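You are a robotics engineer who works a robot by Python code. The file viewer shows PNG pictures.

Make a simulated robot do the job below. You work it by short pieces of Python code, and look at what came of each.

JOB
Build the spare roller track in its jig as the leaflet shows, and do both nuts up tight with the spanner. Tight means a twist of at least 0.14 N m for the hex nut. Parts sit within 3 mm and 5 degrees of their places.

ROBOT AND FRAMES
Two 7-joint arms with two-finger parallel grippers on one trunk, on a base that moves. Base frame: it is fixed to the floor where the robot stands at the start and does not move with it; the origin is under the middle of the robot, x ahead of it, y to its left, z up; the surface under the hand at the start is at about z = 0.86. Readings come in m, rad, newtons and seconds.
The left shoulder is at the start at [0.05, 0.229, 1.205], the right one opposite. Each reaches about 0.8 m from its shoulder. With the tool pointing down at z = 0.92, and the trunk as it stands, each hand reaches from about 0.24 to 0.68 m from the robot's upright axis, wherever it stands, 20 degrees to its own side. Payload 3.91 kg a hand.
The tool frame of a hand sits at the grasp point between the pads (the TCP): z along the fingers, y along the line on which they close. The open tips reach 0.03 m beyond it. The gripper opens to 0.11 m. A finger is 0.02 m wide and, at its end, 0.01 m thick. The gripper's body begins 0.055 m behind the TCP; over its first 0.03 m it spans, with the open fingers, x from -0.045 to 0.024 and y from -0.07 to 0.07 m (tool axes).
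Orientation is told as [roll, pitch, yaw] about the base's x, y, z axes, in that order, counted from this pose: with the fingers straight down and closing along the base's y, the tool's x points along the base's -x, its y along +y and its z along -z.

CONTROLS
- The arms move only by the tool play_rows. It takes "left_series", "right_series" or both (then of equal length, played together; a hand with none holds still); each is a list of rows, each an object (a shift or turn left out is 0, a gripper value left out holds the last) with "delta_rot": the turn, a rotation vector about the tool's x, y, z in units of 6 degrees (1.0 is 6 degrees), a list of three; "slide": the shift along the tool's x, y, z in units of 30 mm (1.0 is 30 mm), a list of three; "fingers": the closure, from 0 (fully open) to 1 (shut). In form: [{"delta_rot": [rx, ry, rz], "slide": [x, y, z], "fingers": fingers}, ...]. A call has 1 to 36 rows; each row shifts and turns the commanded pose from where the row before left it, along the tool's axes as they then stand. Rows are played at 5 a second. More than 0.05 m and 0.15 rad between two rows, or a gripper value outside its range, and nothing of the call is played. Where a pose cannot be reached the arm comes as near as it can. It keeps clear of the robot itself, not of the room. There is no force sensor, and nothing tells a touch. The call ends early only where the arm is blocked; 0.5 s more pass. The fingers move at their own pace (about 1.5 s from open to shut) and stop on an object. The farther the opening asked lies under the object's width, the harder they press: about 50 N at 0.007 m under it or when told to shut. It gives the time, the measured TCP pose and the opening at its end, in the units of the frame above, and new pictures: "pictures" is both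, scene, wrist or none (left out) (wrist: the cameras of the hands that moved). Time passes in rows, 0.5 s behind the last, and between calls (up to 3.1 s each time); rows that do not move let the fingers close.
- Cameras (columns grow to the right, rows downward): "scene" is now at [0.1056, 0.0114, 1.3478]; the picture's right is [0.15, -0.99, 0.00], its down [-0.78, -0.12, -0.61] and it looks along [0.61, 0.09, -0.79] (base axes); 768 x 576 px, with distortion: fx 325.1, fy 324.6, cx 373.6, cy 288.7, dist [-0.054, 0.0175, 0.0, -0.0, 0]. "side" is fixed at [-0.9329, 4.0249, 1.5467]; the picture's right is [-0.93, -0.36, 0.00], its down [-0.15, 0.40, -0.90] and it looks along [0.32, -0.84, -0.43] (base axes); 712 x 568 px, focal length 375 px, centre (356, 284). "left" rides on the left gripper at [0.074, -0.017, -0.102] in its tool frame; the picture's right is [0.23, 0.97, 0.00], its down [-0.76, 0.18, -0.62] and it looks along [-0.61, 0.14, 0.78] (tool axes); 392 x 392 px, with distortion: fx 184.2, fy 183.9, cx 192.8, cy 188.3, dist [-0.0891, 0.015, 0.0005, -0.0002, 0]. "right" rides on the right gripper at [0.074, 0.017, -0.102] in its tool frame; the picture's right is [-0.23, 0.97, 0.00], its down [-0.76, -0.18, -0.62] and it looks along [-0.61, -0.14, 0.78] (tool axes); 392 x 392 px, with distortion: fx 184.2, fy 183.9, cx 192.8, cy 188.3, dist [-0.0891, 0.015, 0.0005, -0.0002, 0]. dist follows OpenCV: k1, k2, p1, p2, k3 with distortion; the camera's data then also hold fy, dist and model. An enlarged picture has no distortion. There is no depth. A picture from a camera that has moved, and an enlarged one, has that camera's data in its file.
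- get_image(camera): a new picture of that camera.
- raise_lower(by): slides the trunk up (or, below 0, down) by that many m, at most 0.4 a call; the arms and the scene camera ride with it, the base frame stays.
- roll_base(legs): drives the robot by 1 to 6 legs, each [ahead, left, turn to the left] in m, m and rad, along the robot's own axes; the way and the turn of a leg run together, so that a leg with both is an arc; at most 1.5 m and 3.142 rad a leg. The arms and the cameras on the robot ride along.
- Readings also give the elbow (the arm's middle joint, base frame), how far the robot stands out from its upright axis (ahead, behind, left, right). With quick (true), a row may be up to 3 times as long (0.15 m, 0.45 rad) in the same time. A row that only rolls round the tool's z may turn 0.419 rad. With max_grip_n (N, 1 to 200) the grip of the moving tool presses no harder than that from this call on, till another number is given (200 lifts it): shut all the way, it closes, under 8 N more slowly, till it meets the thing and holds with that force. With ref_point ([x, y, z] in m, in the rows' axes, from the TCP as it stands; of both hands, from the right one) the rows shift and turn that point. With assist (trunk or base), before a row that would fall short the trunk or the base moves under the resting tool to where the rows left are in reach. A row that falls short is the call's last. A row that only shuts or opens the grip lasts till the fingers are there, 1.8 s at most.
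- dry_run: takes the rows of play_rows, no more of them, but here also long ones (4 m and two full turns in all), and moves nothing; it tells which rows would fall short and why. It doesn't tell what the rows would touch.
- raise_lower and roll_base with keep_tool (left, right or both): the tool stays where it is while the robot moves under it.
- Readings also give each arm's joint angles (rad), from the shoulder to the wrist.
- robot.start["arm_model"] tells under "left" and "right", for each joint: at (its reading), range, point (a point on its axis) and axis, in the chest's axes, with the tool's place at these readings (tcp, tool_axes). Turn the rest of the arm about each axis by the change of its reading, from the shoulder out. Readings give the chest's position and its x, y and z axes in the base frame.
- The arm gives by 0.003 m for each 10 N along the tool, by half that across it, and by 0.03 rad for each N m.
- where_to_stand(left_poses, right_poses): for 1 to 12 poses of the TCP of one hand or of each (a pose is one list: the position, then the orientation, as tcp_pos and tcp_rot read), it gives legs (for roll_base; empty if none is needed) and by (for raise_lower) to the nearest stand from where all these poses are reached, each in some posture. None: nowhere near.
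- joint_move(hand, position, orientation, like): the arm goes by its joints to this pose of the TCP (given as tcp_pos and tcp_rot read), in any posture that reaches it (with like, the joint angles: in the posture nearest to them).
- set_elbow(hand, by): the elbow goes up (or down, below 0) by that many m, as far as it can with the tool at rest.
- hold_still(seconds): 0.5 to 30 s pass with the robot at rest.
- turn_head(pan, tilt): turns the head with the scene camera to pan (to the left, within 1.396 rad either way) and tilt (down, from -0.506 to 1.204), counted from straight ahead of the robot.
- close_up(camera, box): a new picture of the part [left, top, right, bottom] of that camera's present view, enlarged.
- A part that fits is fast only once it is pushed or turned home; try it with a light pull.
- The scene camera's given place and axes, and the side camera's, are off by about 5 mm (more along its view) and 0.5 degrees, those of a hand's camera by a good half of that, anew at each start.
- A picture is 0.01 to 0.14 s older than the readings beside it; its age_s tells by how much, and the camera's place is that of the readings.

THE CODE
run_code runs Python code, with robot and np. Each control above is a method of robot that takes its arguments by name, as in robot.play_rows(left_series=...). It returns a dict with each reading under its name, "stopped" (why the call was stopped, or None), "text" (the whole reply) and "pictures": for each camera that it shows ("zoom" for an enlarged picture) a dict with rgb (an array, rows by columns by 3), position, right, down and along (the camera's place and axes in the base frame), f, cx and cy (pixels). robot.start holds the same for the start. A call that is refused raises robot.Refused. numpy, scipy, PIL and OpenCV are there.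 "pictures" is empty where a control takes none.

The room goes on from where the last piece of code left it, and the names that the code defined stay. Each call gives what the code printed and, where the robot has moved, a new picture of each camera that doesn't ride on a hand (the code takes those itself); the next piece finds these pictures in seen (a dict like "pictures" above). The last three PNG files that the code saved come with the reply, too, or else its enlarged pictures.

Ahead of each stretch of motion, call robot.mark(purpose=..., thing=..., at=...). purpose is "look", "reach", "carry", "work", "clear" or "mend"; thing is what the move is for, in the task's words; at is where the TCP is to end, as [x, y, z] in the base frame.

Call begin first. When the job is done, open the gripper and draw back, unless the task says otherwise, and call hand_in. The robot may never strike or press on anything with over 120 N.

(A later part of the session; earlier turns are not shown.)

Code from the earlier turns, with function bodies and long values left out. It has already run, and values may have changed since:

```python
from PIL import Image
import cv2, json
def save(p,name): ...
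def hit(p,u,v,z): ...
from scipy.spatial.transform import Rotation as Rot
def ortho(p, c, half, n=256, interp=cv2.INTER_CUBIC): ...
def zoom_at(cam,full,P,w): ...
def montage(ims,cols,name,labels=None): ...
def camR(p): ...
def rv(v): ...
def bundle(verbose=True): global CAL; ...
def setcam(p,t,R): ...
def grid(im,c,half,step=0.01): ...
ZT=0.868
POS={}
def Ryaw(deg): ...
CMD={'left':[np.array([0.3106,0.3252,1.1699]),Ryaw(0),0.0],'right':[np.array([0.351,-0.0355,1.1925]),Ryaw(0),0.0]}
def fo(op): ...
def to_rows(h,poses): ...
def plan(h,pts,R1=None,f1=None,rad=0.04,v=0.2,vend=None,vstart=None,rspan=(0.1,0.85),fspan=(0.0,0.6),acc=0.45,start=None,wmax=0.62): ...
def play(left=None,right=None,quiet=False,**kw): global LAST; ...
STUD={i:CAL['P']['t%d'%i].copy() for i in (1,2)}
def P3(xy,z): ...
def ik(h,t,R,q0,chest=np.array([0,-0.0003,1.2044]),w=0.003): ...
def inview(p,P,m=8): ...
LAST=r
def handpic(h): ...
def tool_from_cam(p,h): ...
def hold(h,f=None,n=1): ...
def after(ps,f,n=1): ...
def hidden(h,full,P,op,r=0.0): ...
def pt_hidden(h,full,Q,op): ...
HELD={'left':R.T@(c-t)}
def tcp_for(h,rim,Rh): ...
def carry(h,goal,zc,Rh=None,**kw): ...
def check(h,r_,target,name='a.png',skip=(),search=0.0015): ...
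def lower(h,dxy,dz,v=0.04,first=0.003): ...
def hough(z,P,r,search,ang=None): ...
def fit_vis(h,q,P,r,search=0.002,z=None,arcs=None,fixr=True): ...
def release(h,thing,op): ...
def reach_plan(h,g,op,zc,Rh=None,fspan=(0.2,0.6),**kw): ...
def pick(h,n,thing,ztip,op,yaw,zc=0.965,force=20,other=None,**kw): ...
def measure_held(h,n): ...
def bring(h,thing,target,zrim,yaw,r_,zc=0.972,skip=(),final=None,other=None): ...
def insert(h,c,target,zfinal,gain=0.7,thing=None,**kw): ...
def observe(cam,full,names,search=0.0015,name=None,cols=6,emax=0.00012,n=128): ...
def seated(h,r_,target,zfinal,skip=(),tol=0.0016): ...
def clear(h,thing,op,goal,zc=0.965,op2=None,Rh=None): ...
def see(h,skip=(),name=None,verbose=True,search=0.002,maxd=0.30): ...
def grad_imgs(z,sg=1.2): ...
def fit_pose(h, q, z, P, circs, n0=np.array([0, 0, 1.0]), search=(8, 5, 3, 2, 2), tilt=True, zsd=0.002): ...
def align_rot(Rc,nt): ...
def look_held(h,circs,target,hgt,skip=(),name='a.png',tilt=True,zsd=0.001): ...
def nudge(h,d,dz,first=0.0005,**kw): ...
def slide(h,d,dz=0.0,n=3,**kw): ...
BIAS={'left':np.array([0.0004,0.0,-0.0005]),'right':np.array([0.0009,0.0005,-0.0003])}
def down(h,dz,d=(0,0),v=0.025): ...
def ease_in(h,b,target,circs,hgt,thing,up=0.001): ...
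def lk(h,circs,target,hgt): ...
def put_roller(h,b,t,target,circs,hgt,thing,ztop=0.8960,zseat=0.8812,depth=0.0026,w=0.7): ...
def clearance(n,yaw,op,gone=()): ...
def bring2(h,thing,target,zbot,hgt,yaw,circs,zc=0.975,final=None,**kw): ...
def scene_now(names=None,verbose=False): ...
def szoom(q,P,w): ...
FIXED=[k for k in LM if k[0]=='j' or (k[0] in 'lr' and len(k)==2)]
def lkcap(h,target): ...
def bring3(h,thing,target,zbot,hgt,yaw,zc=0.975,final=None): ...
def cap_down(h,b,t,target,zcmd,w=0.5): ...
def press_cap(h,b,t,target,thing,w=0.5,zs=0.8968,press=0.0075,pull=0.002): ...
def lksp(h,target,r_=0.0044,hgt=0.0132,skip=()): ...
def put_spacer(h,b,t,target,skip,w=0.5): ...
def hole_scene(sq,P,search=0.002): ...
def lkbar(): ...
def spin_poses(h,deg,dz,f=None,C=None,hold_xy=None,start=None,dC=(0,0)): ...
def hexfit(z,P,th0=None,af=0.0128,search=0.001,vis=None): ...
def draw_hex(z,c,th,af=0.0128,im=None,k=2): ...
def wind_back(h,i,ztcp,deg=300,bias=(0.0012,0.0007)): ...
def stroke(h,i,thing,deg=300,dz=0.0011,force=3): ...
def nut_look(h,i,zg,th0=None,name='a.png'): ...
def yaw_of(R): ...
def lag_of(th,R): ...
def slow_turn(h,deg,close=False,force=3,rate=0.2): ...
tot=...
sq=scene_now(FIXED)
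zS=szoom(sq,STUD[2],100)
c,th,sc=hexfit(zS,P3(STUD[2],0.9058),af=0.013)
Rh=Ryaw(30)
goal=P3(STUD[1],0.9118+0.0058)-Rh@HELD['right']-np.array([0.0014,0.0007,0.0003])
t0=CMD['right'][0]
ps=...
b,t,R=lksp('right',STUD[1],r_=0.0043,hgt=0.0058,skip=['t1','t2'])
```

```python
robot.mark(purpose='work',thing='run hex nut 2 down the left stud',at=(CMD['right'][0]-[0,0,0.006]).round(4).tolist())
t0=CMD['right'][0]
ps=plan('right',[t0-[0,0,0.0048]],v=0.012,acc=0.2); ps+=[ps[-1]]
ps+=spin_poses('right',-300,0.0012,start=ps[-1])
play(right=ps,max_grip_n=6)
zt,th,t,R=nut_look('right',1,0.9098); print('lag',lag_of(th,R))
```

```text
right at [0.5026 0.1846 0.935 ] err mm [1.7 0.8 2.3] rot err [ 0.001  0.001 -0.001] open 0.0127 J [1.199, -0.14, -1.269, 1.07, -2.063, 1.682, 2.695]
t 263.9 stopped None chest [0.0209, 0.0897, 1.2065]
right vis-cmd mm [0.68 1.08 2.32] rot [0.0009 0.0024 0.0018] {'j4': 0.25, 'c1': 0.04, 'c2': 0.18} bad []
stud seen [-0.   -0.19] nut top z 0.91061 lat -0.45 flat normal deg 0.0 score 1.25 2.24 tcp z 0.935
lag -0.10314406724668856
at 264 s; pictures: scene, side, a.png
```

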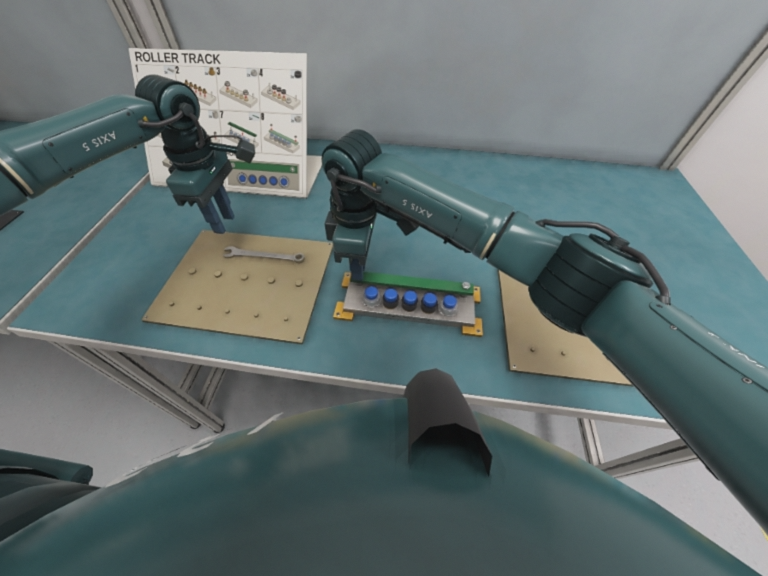

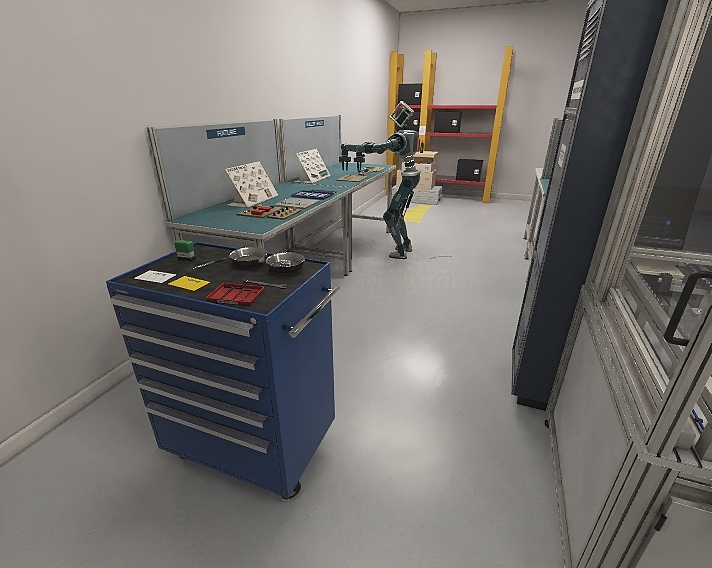

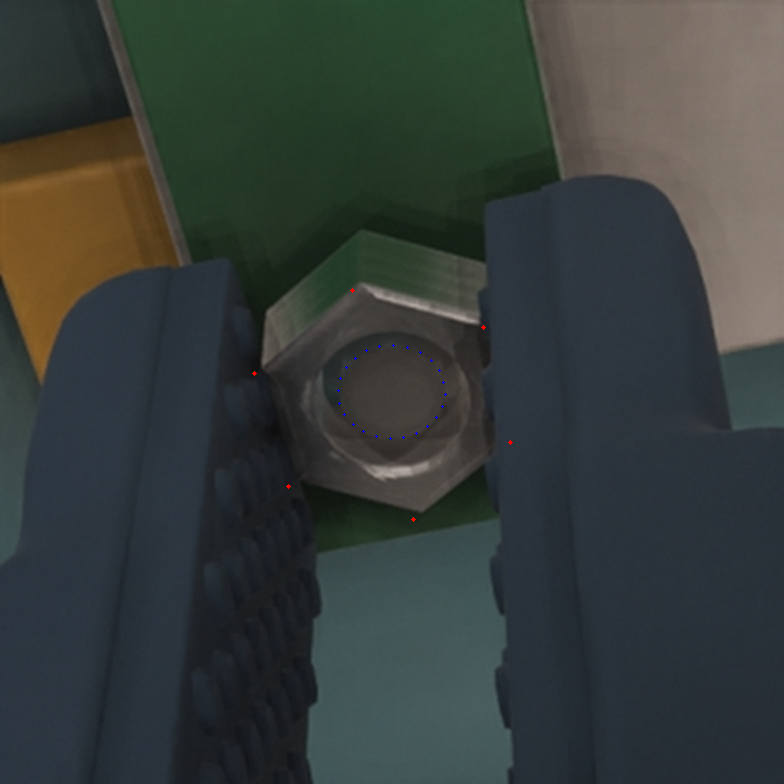

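```python
B1=(0.0007,0.0009)
wind_back('right',1,0.9340,bias=B1); z1,th,t,R=nut_look('right',1,0.9098,name='b.png')
assert abs(lag_of(th,R))<6
stroke('right',1,'run hex nut 2 down the left stud',dz=0.00104)
wind_back('right',1,0.9330,bias=B1); z2,th,t,R=nut_look('right',1,z1-0.001)
print(z1,z2)
assert 0.0007<z1-z2<0.0014 and abs(lag_of(th,R))<6
stroke('right',1,'run hex nut 2 down the left stud',dz=0.00104)
wind_back('right',1,0.9320,bias=B1); z3,th,t,R=nut_look('right',1,z2-0.001)
```

```text
right at [0.5018 0.1853 0.9376] err mm [1.  2.3 3.6] rot err [ 0.001 -0.003  0.002] open 0.0229 J [1.414, -0.106, -1.599, 1.08, -1.705, 1.485, -2.471]
t 267.5 stopped None chest [0.0215, 0.0898, 1.2021]
right vis-cmd mm [1.02 1.43 0.88] rot [ 0.0013 -0.0017  0.0016] {'j4': 0.14, 'c2': 0.24, 'c3': 0.16} bad ['c1', 'c4']
stud seen [-0.61 -0.18] nut top z 0.90972 lat 0.01 flat normal deg 0.0 score 4.11 4.45 tcp z 0.9349
right at [0.5029 0.1846 0.933 ] err mm [2.1 1.6 0. ] rot err [ 0.004 -0.002 -0.007] open 0.0129 J [1.19, -0.136, -1.257, 1.075, -2.079, 1.686, 2.698]
t 271.8 stopped None chest [0.0201, 0.0899, 1.2055]
right at [0.5026 0.1836 0.9338] err mm [1.8 0.6 0.8] rot err [0.004 0.    0.003] open 0.0228 J [1.407, -0.105, -1.611, 1.077, -1.703, 1.471, -2.477]
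t 275.5 stopped None chest [0.0201, 0.0898, 1.2068]
right vis-cmd mm [ 0.94  0.03 -0.16] rot [ 0.0018 -0.0002  0.001 ] {'j4': 0.23, 'c1': 0.25, 'c2': 0.12, 'c3': 0.06} bad []
stud seen [-0.18 -0.37] nut top z 0.90872 lat 0.0 flat normal deg 1.0 score 4.26 4.48 tcp z 0.9328
0.9097176712187348 0.9087176712187348
right at [0.5025 0.1837 0.9333] err mm [1.7 0.7 1.3] rot err [ 0.006 -0.005 -0.003] open 0.0129 J [1.204, -0.129, -1.283, 1.08, -2.051, 1.67, 2.702]
t 279.8 stopped None chest [0.0203, 0.0901, 1.204]
right at [0.5002 0.1835 0.9314] err mm [-0.6  0.5 -0.6] rot err [ 0.005  0.001 -0.001] open 0.0229 J [1.396, -0.105, -1.597, 1.075, -1.719, 1.478, -2.475]
t 283.5 stopped None chest [0.0204, 0.091, 1.2056]
right vis-cmd mm [ 0.78  0.67 -0.61] rot [ 0.0048 -0.0005 -0.0014] {'j4': 0.17, 'c1': 0.26, 'c2': 0.08, 'c3': 0.13} bad []
stud seen [-0.08 -0.38] nut top z 0.90764 lat 0.01 flat normal deg 0.0 score 3.92 4.81 tcp z 0.9314
at 284 s; pictures: scene, side, b.png, a.png
```

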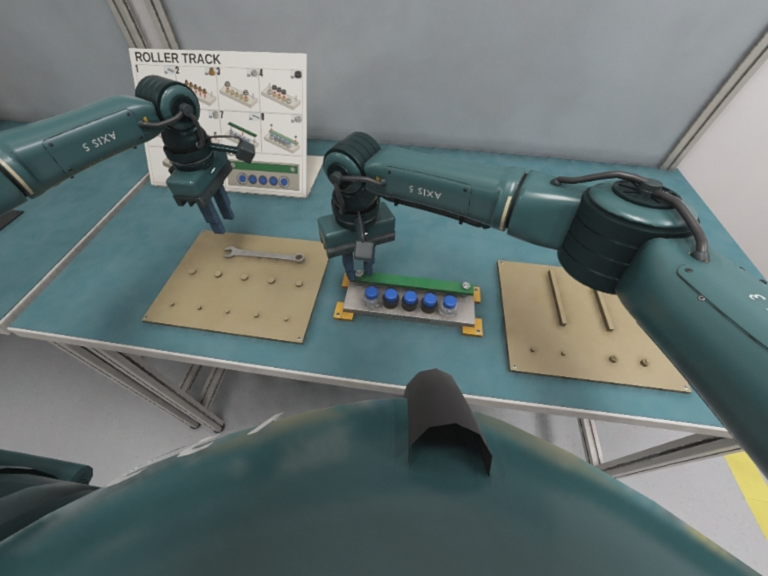

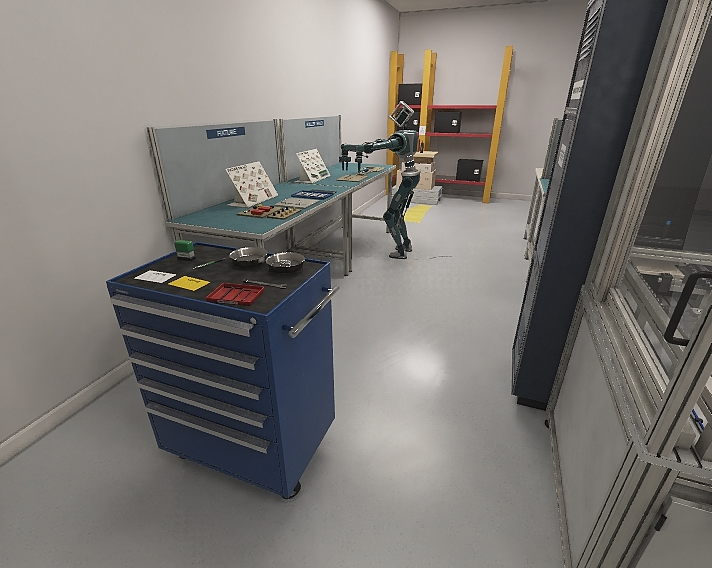

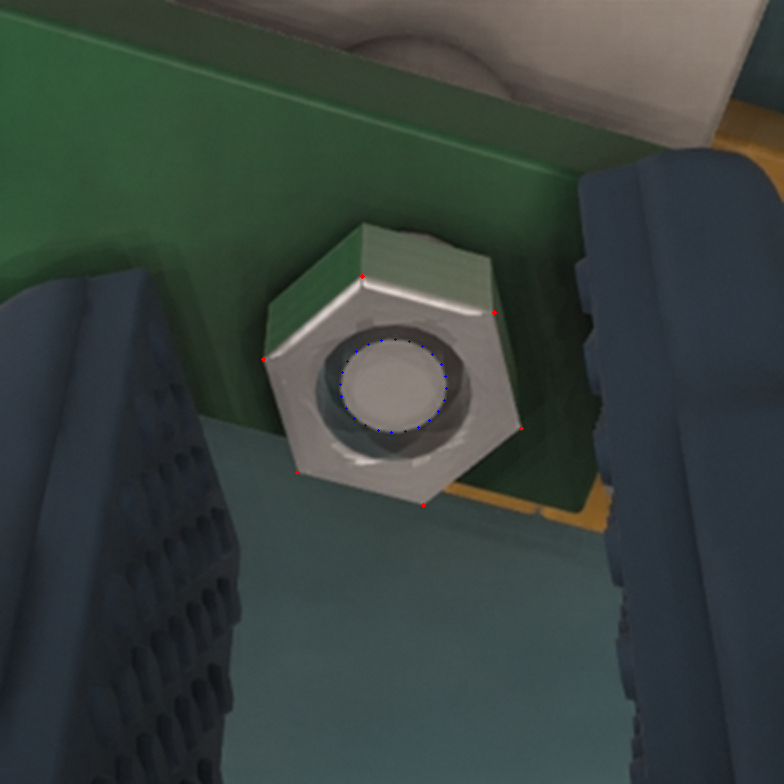

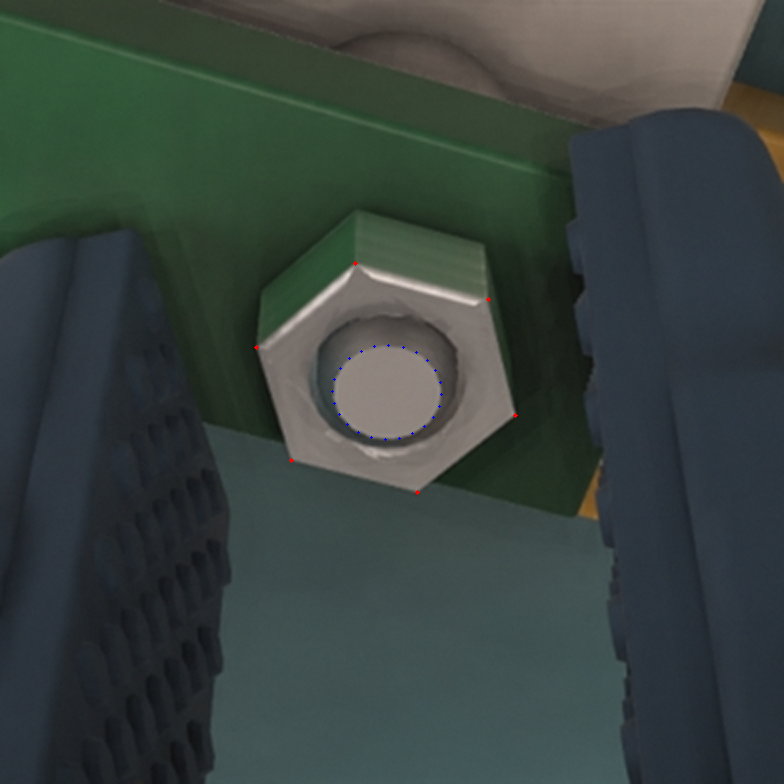

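```python
stroke('right',1,'run hex nut 2 down the left stud',dz=0.0008)
wind_back('right',1,0.9319,deg=240,bias=B1); z4,th,t,R=nut_look('right',1,0.9066,name='b.png')
assert abs(lag_of(th,R))<6
robot.mark(purpose='work',thing='run hex nut 2 down till it meets the bar',at=(CMD['right'][0]-[0,0,0.0007]).round(4).tolist())
slow_turn('right',195,close=True,rate=0.25)
zt,th,t,R=nut_look('right',1,0.9059); print('lag',lag_of(th,R))
```

```text
right at [0.5025 0.1834 0.932 ] err mm [1.7 0.4 0.8] rot err [-0.001  0.002  0.   ] open 0.0127 J [1.211, -0.133, -1.297, 1.066, -2.035, 1.667, 2.698]
t 287.8 stopped None chest [0.0199, 0.0899, 1.2043]
right at [0.5017 0.1851 0.932 ] err mm [0.9 2.1 0.1] rot err [-0.002 -0.001  0.002] open 0.0227 J [1.372, -0.11, -1.559, 1.072, -1.763, 1.508, -1.433]
t 291.0 stopped None chest [0.0203, 0.0905, 1.207]
right vis-cmd mm [ 0.4   0.93 -0.03] rot [-0.001  -0.001   0.0006] {'j1': 0.25, 'j4': 0.13, 'c1': 0.36, 'c2': 0.19, 'c3': 0.07, 'c4': 0.13} bad []
stud seen [ 0.16 -0.13] nut top z 0.90648 lat 0.0 flat normal deg 0.0 score 3.17 4.56 tcp z 0.9319
right at [0.5017 0.1845 0.9324] err mm [0.9 1.5 1.2] rot err [-0.004 -0.004 -0.003] open 0.0133 J [1.262, -0.122, -1.375, 1.07, -1.955, 1.625, 1.943]
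t 295.5 stopped None chest [0.0201, 0.0904, 1.2024]
right vis-cmd mm [1.01 0.75 0.21] rot [-0.0066 -0.0022 -0.0043] {'j1': 0.13, 'c1': 0.18, 'c2': 0.04, 'c3': 0.2, 'c4': 0.15} bad []
stud seen [ 0.25 -0.2 ] nut top z 0.90575 lat 0.05 flat normal deg 48.0 score 2.78 2.2 tcp z 0.9314
lag 3.2460495398359512
at 296 s; pictures: scene, side, b.png, a.png
```

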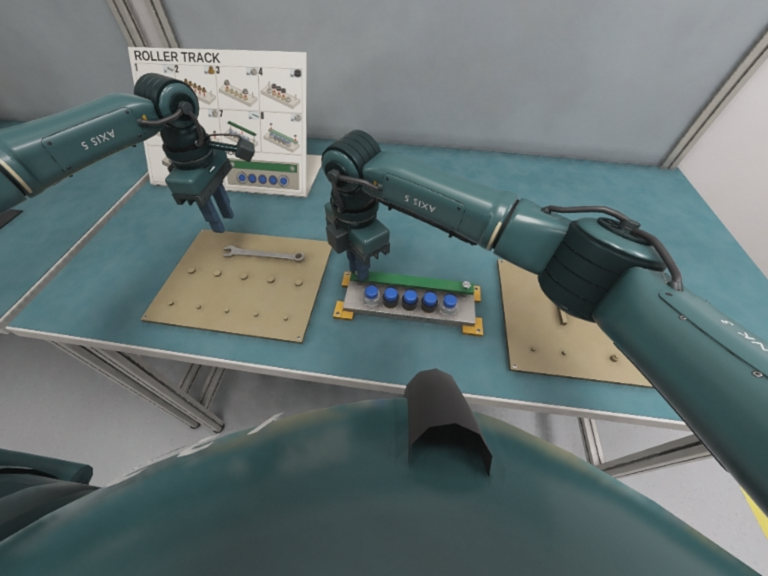

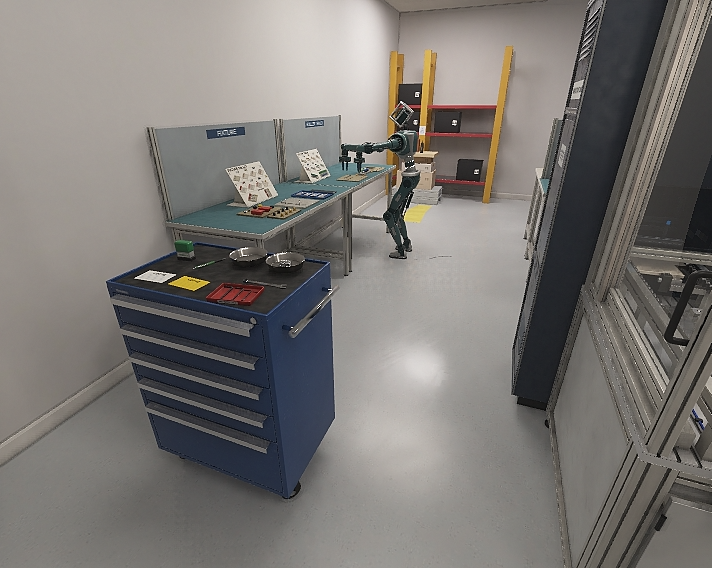

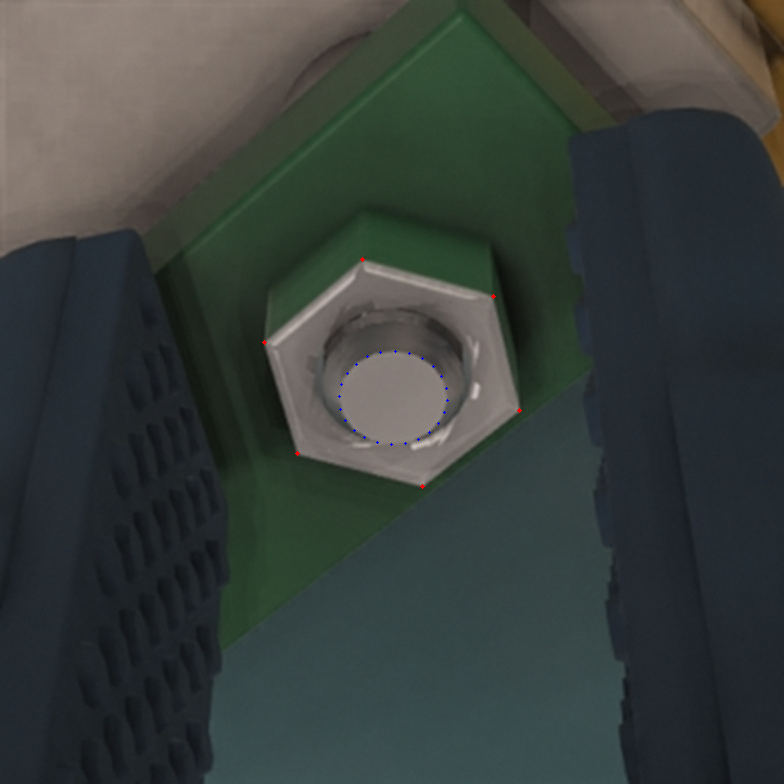

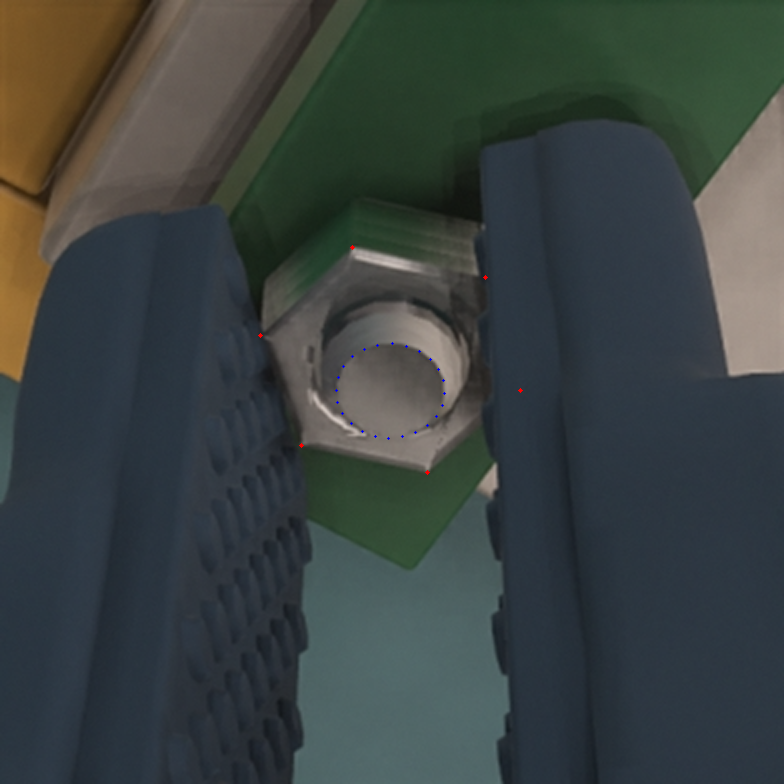

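```python
clear('right','hex nut 2',0.025,np.array([0.45,-0.27,1.02]),zc=0.985,op2=0.11)
sq=scene_now(FIXED)
for i in (1,2):
    zS=szoom(sq,STUD[i],100); c,th,sc=hexfit(zS,P3(STUD[i],0.9058),af=0.013); print('nut at stud',i,((c-STUD[i])*1000).round(2),th)
RING=np.array([0.553,0.3155,0.877])
zr=szoom(sq,RING,64); save(zr,'a.png')
cS=np.array([0.552,0.393,0.873]); zs=szoom(sq,cS,110)
Image.fromarray(grid(ortho(zs,cS,0.1,1250),cS,0.1,0.01)[450:800]).save('b.png')
q,t,R=see('left'); zl=setcam(zoom_at('left',q,np.array([0.552,0.42,0.873]),160),q['position'],camR(q))
Image.fromarray(grid(ortho(zl,cS,0.1,1250),cS,0.1,0.01)[450:800]).save('c.png')
```

```text
right at [ 0.4513 -0.2702  1.0195] err mm [ 1.3 -0.2 -0.5] rot err [0.004 0.002 0.001] open 0.1096 J [1.216, 1.199, -1.119, 1.833, -1.66, 1.721, 1.384]
t 299.4 stopped None chest [0.0208, 0.0903, 1.2046]
nut at stud 1 [ 0.   -0.55 -3.05] 48.0
nut at stud 2 [-0.05 -0.45 -3.05] 49.0
left vis-cmd mm [-0.41  0.26 -0.78] rot [-0.0013  0.0001 -0.0021] {} bad []
at 299 s; pictures: scene, side, a.png, b.png, c.png
```

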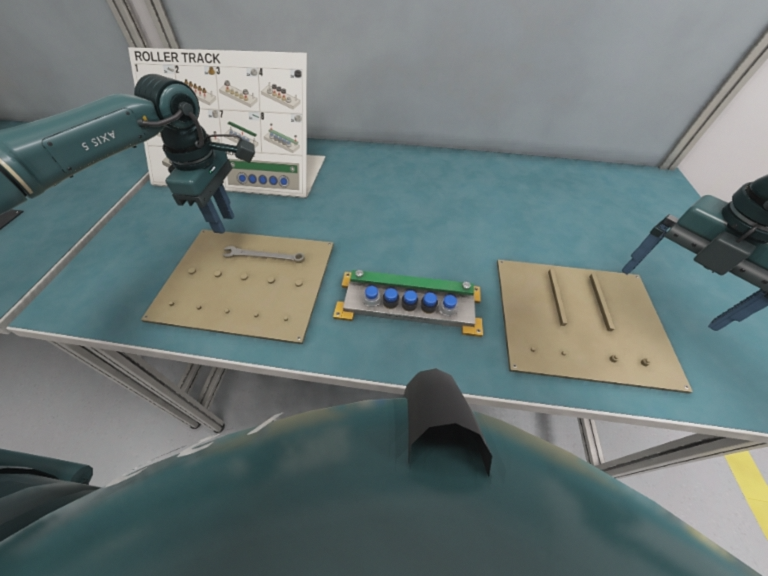

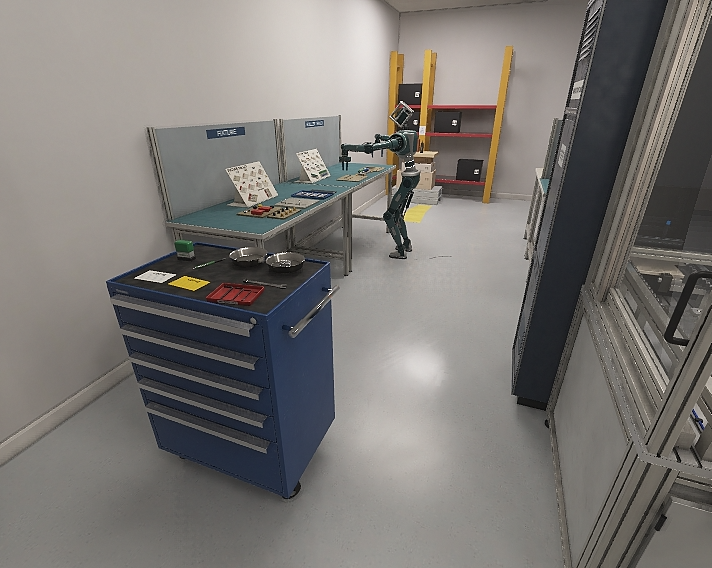

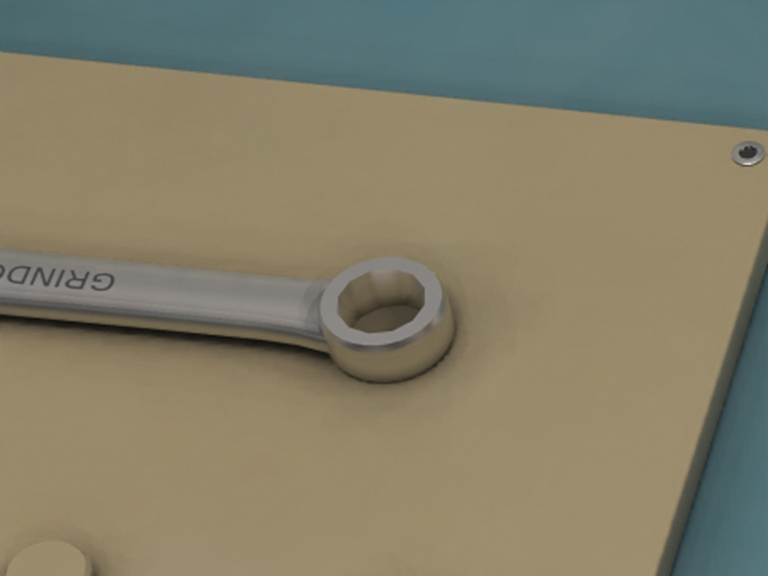

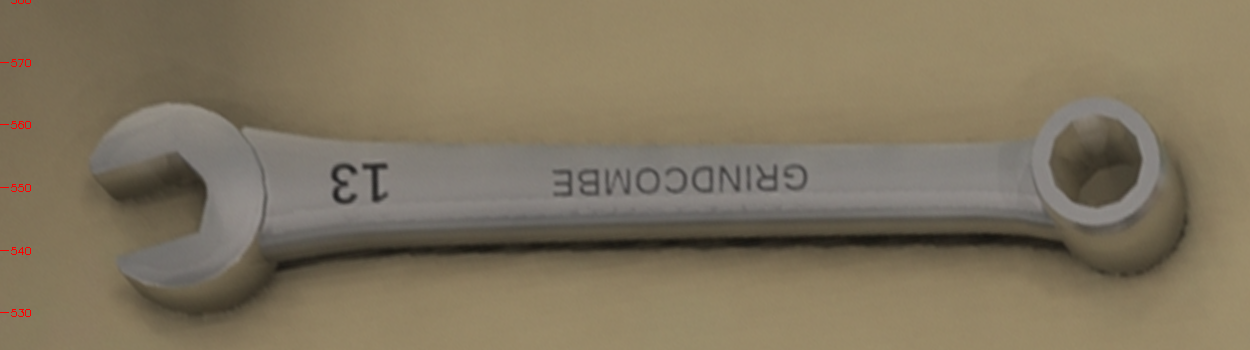

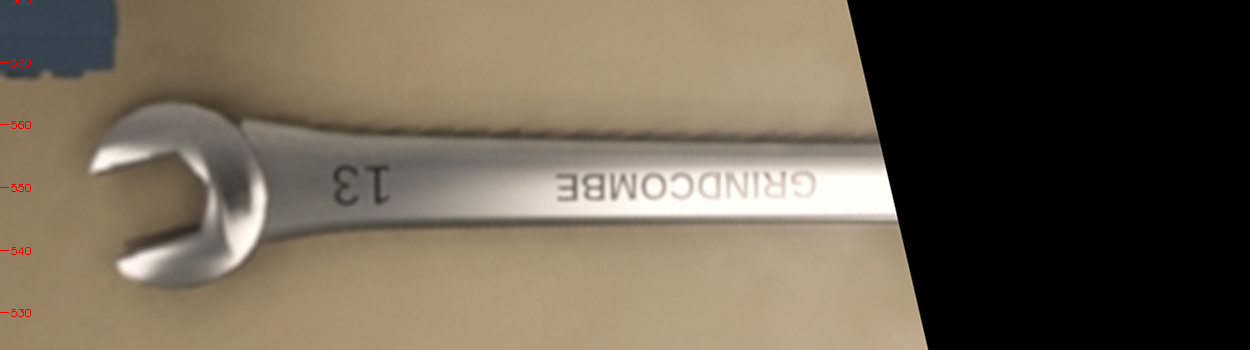

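```python
JAW=np.array([0.062,0.0026,0.0])
print(Ryaw(270)@JAW)
for i in (1,2):
    for psi in (63,30,10,-10):
        Rh=Ryaw(psi); tt=P3(STUD[i],0.931)-Rh@JAW
        q_,e_=ik('left',tt,Rh,[1.35,0.3,-1.55,1.3,-1.75,1.5,-1.0],np.array(LAST['chest position'])); print(i,psi,tt.round(3),q_.round(2),round(e_,4))
q_,e_=ik('left',np.array([0.551,0.405,0.9]),Ryaw(270),[1.35,0.8,-1.55,1.3,-1.75,1.5,2.0],np.array(LAST['chest position'])); print(q_.round(2),e_)
print(hit(sq,150,186,0.86),hit(sq,305,196,0.86))
```

```text
[0.0026 0.062  0.    ]
1 63 [0.532 0.238 0.931] [ 1.5   0.55 -1.74  1.49 -1.61  1.37 -1.09] 0.0
1 30 [0.556 0.213 0.931] [ 1.5   0.43 -1.73  1.33 -1.59  1.37 -1.71] 0.0
1 10 [0.563 0.192 0.931] [ 1.5   0.37 -1.73  1.27 -1.58  1.37 -2.06] 0.0
1 -10 [0.562 0.171 0.931] [ 1.5   0.31 -1.74  1.24 -1.57  1.37 -2.38] 0.0
2 63 [0.532 0.048 0.931] [ 1.48  0.01 -1.73  1.09 -1.58  1.39 -0.95] 0.0
2 30 [0.557 0.022 0.931] [ 1.45 -0.14 -1.68  0.82 -1.59  1.42 -1.65] 0.0
2 10 [0.563 0.002 0.931] [ 1.43 -0.25 -1.66  0.64 -1.61  1.43 -2.07] 0.0001
2 -10 [ 0.562 -0.02   0.931] [ 1.42 -0.37 -1.63  0.47 -1.63  1.44 -2.47] 0.0003
[ 1.37  0.83 -1.62  1.35 -1.66  1.35  2.1 ] 1.2383574535967517e-05
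[0.75625128 0.78510269 0.86      ] [0.76592022 0.36682144 0.86      ]
at 299 s; pictures: none, as the robot has not moved
```

```python
def plan_yaw(h,pts,dyaw,rspan=(0.1,0.85),**kw):
    # like plan, with an explicit signed turn about the vertical (may exceed 180 degrees)
    t0,R0_,f0=kw.get('start') or CMD[h]; small=np.radians(dyaw)/4
    wmax=kw.pop('wmax',1.3)
    ps=plan(h,pts,R1=rv([0,0,small])@R0_,rspan=rspan,wmax=wmax/4,**kw)
    return [(p,rv(4*Rot.from_matrix(Q@R0_.T).as_rotvec())@R0_,f) for p,Q,f in ps]
g=np.array([0.551,0.405,ZT+0.002+0.03]); robot.mark(purpose='reach',thing='spanner',at=g.round(4).tolist())
ps=plan_yaw('left',[P3(g,0.955),g],180,f1=fo(0.028),rad=0.03,vend=(0.02,0.05),rspan=(0.0,0.62))
print(len(ps),max(np.linalg.norm(r_['delta_rot']) for r_ in to_rows('left',ps))*np.radians(6))
play(left=ps+[ps[-1]])
q,t,R=see('left')
Image.fromarray(q['rgb']).resize((784,784),Image.LANCZOS).save('a.png')
sq=scene_now(FIXED); save(szoom(sq,np.array([0.551,0.405,0.875]),110),'b.png')
```

```text
16 0.25573329721894167
Traceback (most recent call last):
  File "code91", line 11, in <module>
    play(left=ps+[ps[-1]])
    ~~~~^^^^^^^^^^^^^^^^^^
  File "code15", line 49, in play
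    r=robot.play_rows(**{h+'_series':to_rows(h,S[h][k:k+36]) for h in S},**kw)
Refused: row 1 steps farther than a row can; nothing moved
at 299 s; pictures: scene, side
```

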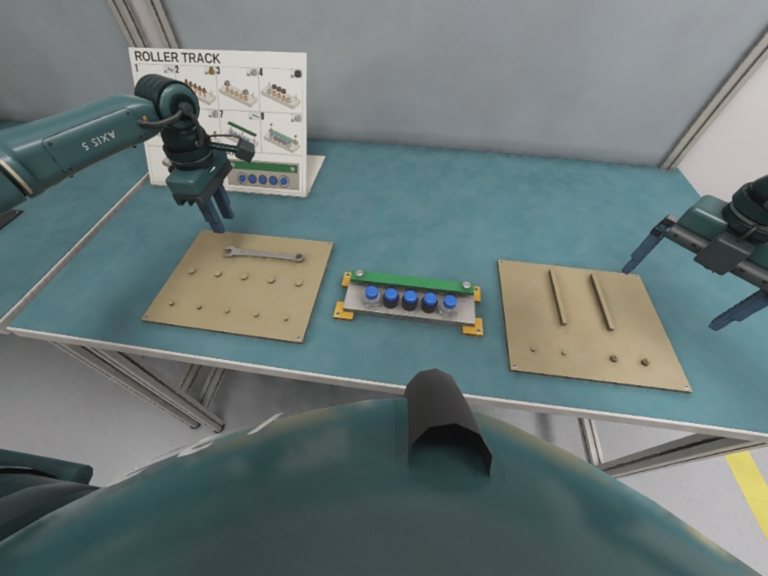

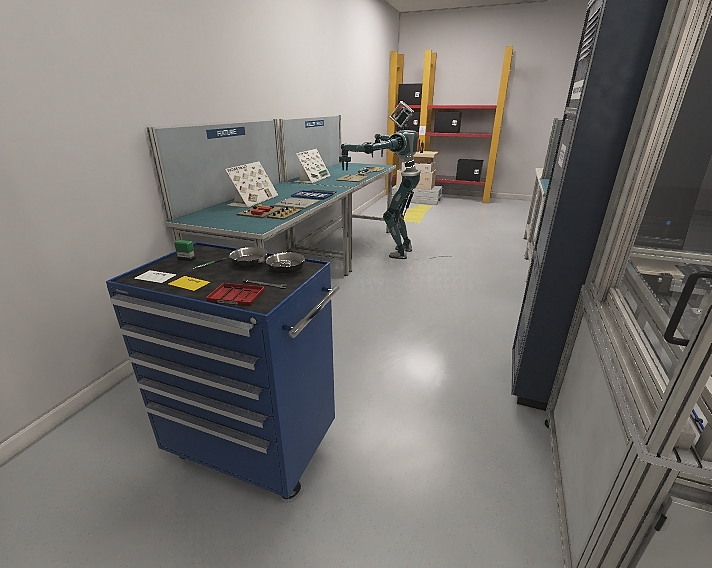

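```python
ps=plan_yaw('left',[P3(g,0.955),g],180,f1=fo(0.028),rad=0.03,vend=(0.02,0.05),rspan=(0.0,0.62),wmax=0.73)
print(len(ps),max(np.linalg.norm(r_['delta_rot']) for r_ in to_rows('left',ps))*np.radians(6))
play(left=ps+[ps[-1]])
q,t,R=see('left')
Image.fromarray(q['rgb']).resize((784,784),Image.LANCZOS).save('a.png')
sq=scene_now(FIXED); save(szoom(sq,np.array([0.551,0.405,0.875]),110),'b.png')
```

```text
26 0.1414640023520884
left at [0.5517 0.4044 0.8989] err mm [ 0.7 -0.6 -1.1] rot err [-0.002  0.    -0.001] open 0.0291 J [1.215, 0.829, -1.368, 1.354, -1.791, 1.457, 2.082]
t 305.2 stopped None chest [0.0215, 0.0899, 1.2025]
left vis-cmd mm [-0.18 -0.2  -0.49] rot [-0.0013  0.      0.0008] {} bad []
at 305 s; pictures: scene, side, a.png, b.png
```

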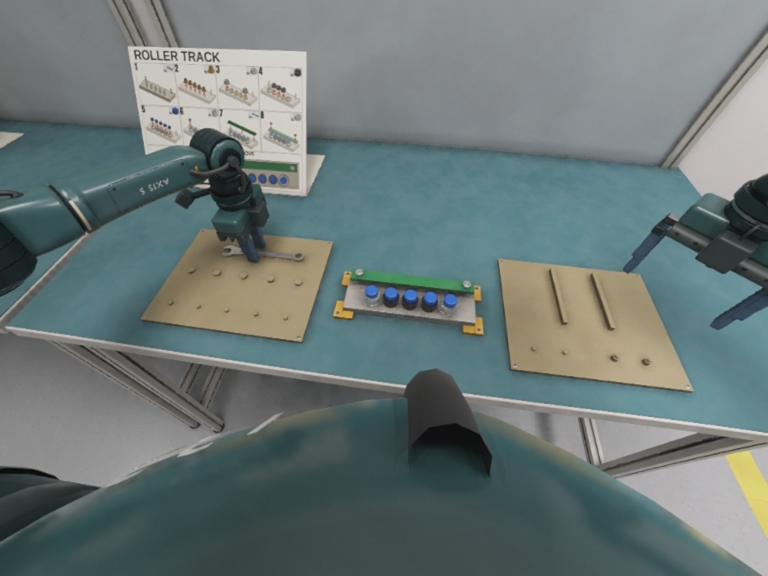

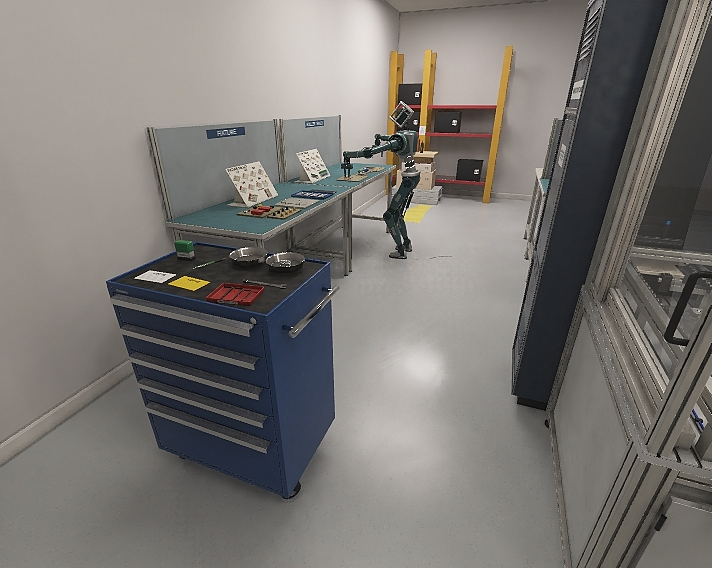

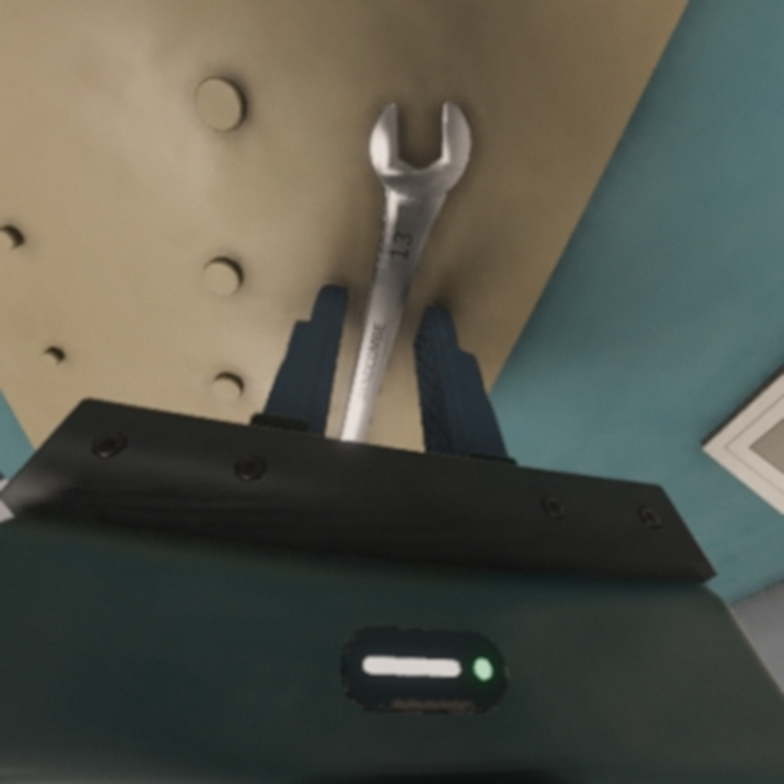

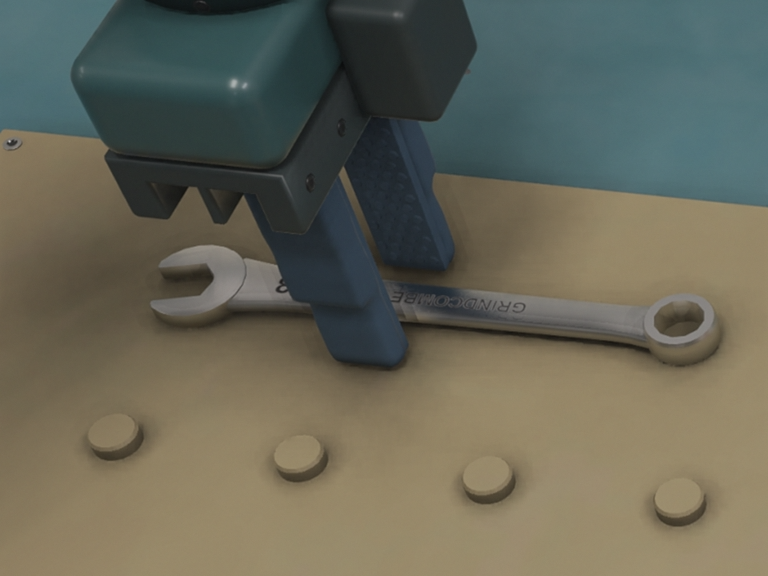

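```python
play(left=hold('left',1.0),max_grip_n=20)
q,t,R=see('left'); tp,Rp=t,R
FLIP=np.diag([1,-1,-1.])
def toolview(h,cA,half,n,w=None):
    # frame A: x=tool x, z=up when the tool points down
    M=CAL['M'][h]; raw=robot.get_image(camera=h)['pictures'][h]; pa=setcam(raw,FLIP@M[0],FLIP@M[1])
    d=np.linalg.norm(np.array(cA)-pa['position']); z=zoom_at(h,pa,np.array(cA),w or max(56,raw['f']*half*2/d*1.5))
    z=setcam(z,pa['position'],camR(pa)); return z,ortho(z,cA,half,n)
zj=-(t[2]-0.874); print('jaw top in A',zj)
cA=np.array([0.066,0.002,zj]); zA,im=toolview('left',cA,0.02,800)
Image.fromarray(grid(im,cA,0.02,0.005)).save('a.png')
sq=scene_now(FIXED); cS=np.array([0.549,0.467,0.874]); zs=szoom(sq,cS,80)
zq=setcam(zoom_at('left',q,cS,90),q['position'],camR(q))
montage([grid(ortho(z_,cS,0.02,500),cS,0.02,0.005) for z_ in (zs,zq)],2,'b.png')
```

```text
left at [0.5521 0.4047 0.8986] err mm [ 1.1 -0.3 -1.4] rot err [-0.002  0.    -0.001] open 0.0134 J [1.215, 0.827, -1.368, 1.351, -1.791, 1.456, 2.082]
t 306.6 stopped None chest [0.0215, 0.0899, 1.2025]
left vis-cmd mm [ 0.12 -0.03 -0.69] rot [-0.0011  0.      0.0008] {} bad []
jaw top in A -0.025311127251477772
at 307 s; pictures: scene, side, a.png, b.png
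```

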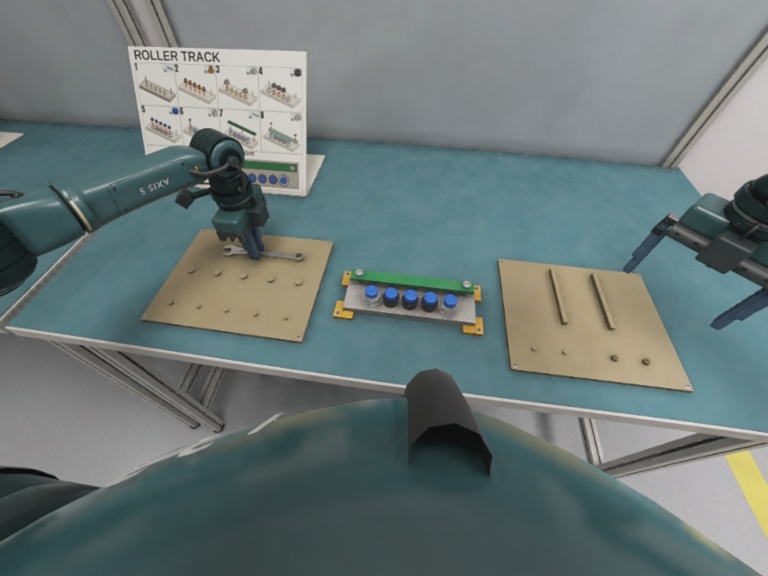

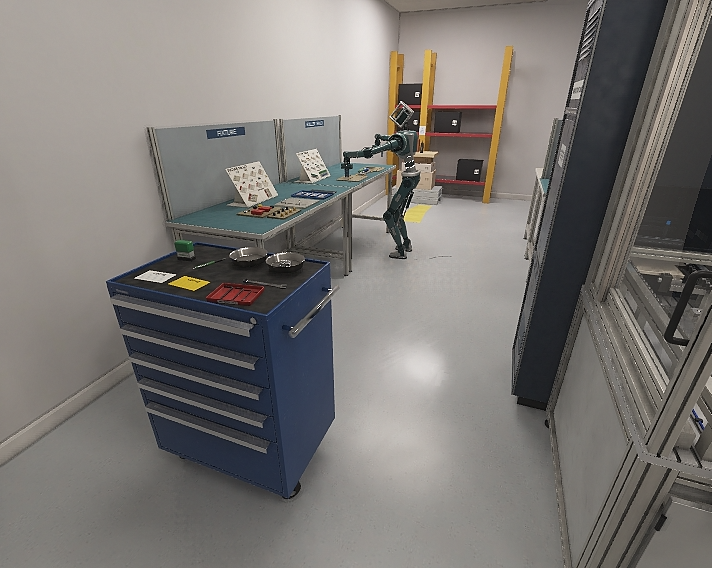

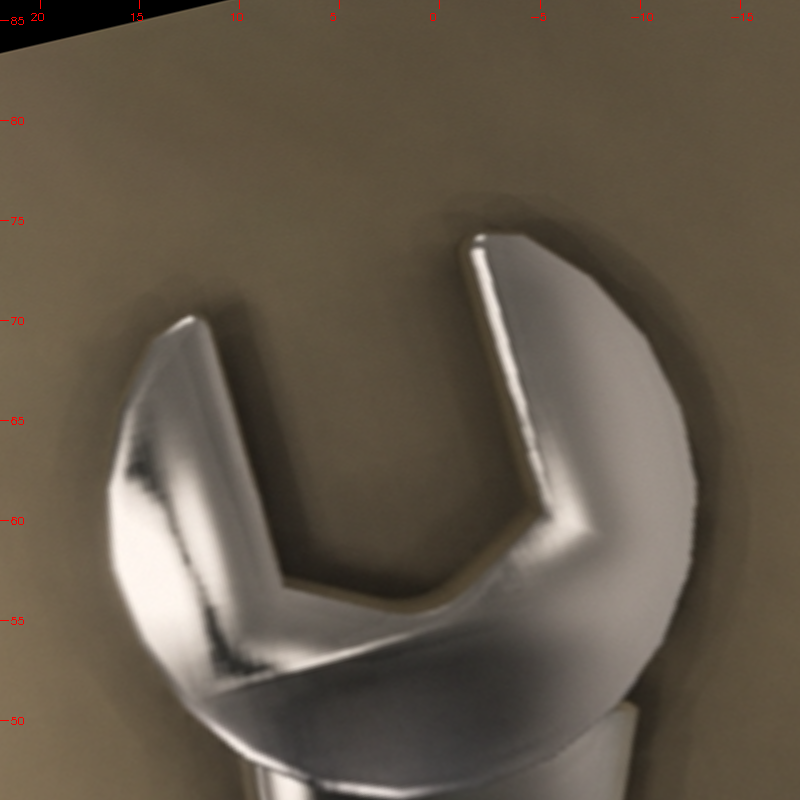

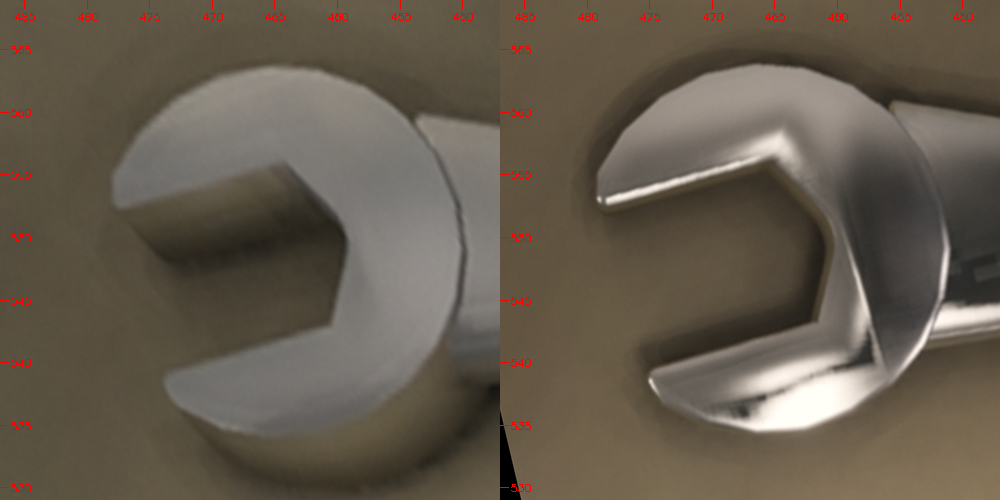

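```python
JAW=np.array([0.0634,-0.00253,0.0]); MOUTH=15.5
SPAN_HOME=[CMD['left'][0].copy(),CMD['left'][1].copy()]
def span_tcp(i,psi,out,z=0.9323):
    mu=np.radians(psi+180+MOUTH); return P3(STUD[i],z)-Ryaw(psi)@JAW-out*np.array([np.cos(mu),np.sin(mu),0])-BIAS['left']*[1,1,0]
goal=span_tcp(1,63,0.0195); t0=CMD['left'][0]
robot.mark(purpose='carry',thing='spanner to the left hex nut',at=span_tcp(1,63,0).round(4).tolist())
ps=plan_yaw('left',[P3(t0,0.97),P3(goal,0.97),goal],-207,rad=0.03,vstart=(0.012,0.07),vend=(0.015,0.04),rspan=(0.08,0.88),wmax=0.73)
print(len(ps),max(np.linalg.norm(r_['delta_rot']) for r_ in to_rows('left',ps))*np.radians(6))
play(left=ps)
def span_look(i,name='a.png',th0=None):
    q,t,R=see('left',name='b.png')
    S=STUD[i]; z=setcam(zoom_at('left',q,(S+t+R@(JAW+[0,0,0.025]))/2,110),q['position'],camR(q))
    s,sc=hough(z,S,0.003,0.0012); c,th,sc2=hexfit(z,P3(s,0.9057),th0,af=0.013,search=0.0005)
    a=FLIP@(R.T@(P3(s,0.9057)-t))-FLIP@JAW; m=np.radians(MOUTH); along=a[0]*np.cos(m)+a[1]*np.sin(m); lat=-a[0]*np.sin(m)+a[1]*np.cos(m)
    mu=yaw_of(R)+180+MOUTH
    print('stud seen',((s-S)[:2]*1000).round(2),'nut out mm',round(along*1000,2),'lateral',round(lat*1000,2),'flats',th,'nut-jaw deg',round((th+30-mu+30)%60-30,1),'hand yaw',round(yaw_of(R),2),'tcp z',t[2].round(4))
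    cA=np.array([0.068,0.002,zj]); zA,im=toolview('left',cA,0.022,660)
    im=grid(im,cA,0.022,0.005); sc_=0.044/660
    for (j,i_) in ((210,325),(284,585),(476,255),(547,512),(425,610)):
        P=np.array([0.066+(399.5-i_)*0.00005,0.002+(399.5-j)*0.00005]); cv2.circle(im,(int(329.5-(P[1]-cA[1])/sc_),int(329.5-(P[0]-cA[0])/sc_)),2,(255,0,0),-1)
    Image.fromarray(im).save(name)
    return along,lat,th,t,R
along,lat,th,t,R=span_look(1)
sq=scene_now(FIXED); save(szoom(sq,STUD[1]+[0.015,0.025,0],100),'c.png')
```

```text
30 0.142744892958727
left at [0.5332 0.2594 0.9313] err mm [ 1.4 -1.1 -1. ] rot err [ 0.001  0.    -0.001] open 0.0134 J [1.344, 0.611, -1.496, 1.506, -1.752, 1.504, -1.147]
t 313.0 stopped None chest [0.0218, 0.0898, 1.2023]
left vis-cmd mm [ 0.48 -0.62 -1.94] rot [-0.0014 -0.0007  0.0016] {'j1': 0.1, 'j4': 0.14, 't1': 0.21} bad []
stud seen [ 0.15 -0.15] nut out mm 18.84 lateral -0.51 flats 48.0 nut-jaw deg -0.6 hand yaw 63.09 tcp z 0.9304
at 313 s; pictures: scene, side, b.png, a.png, c.png
```

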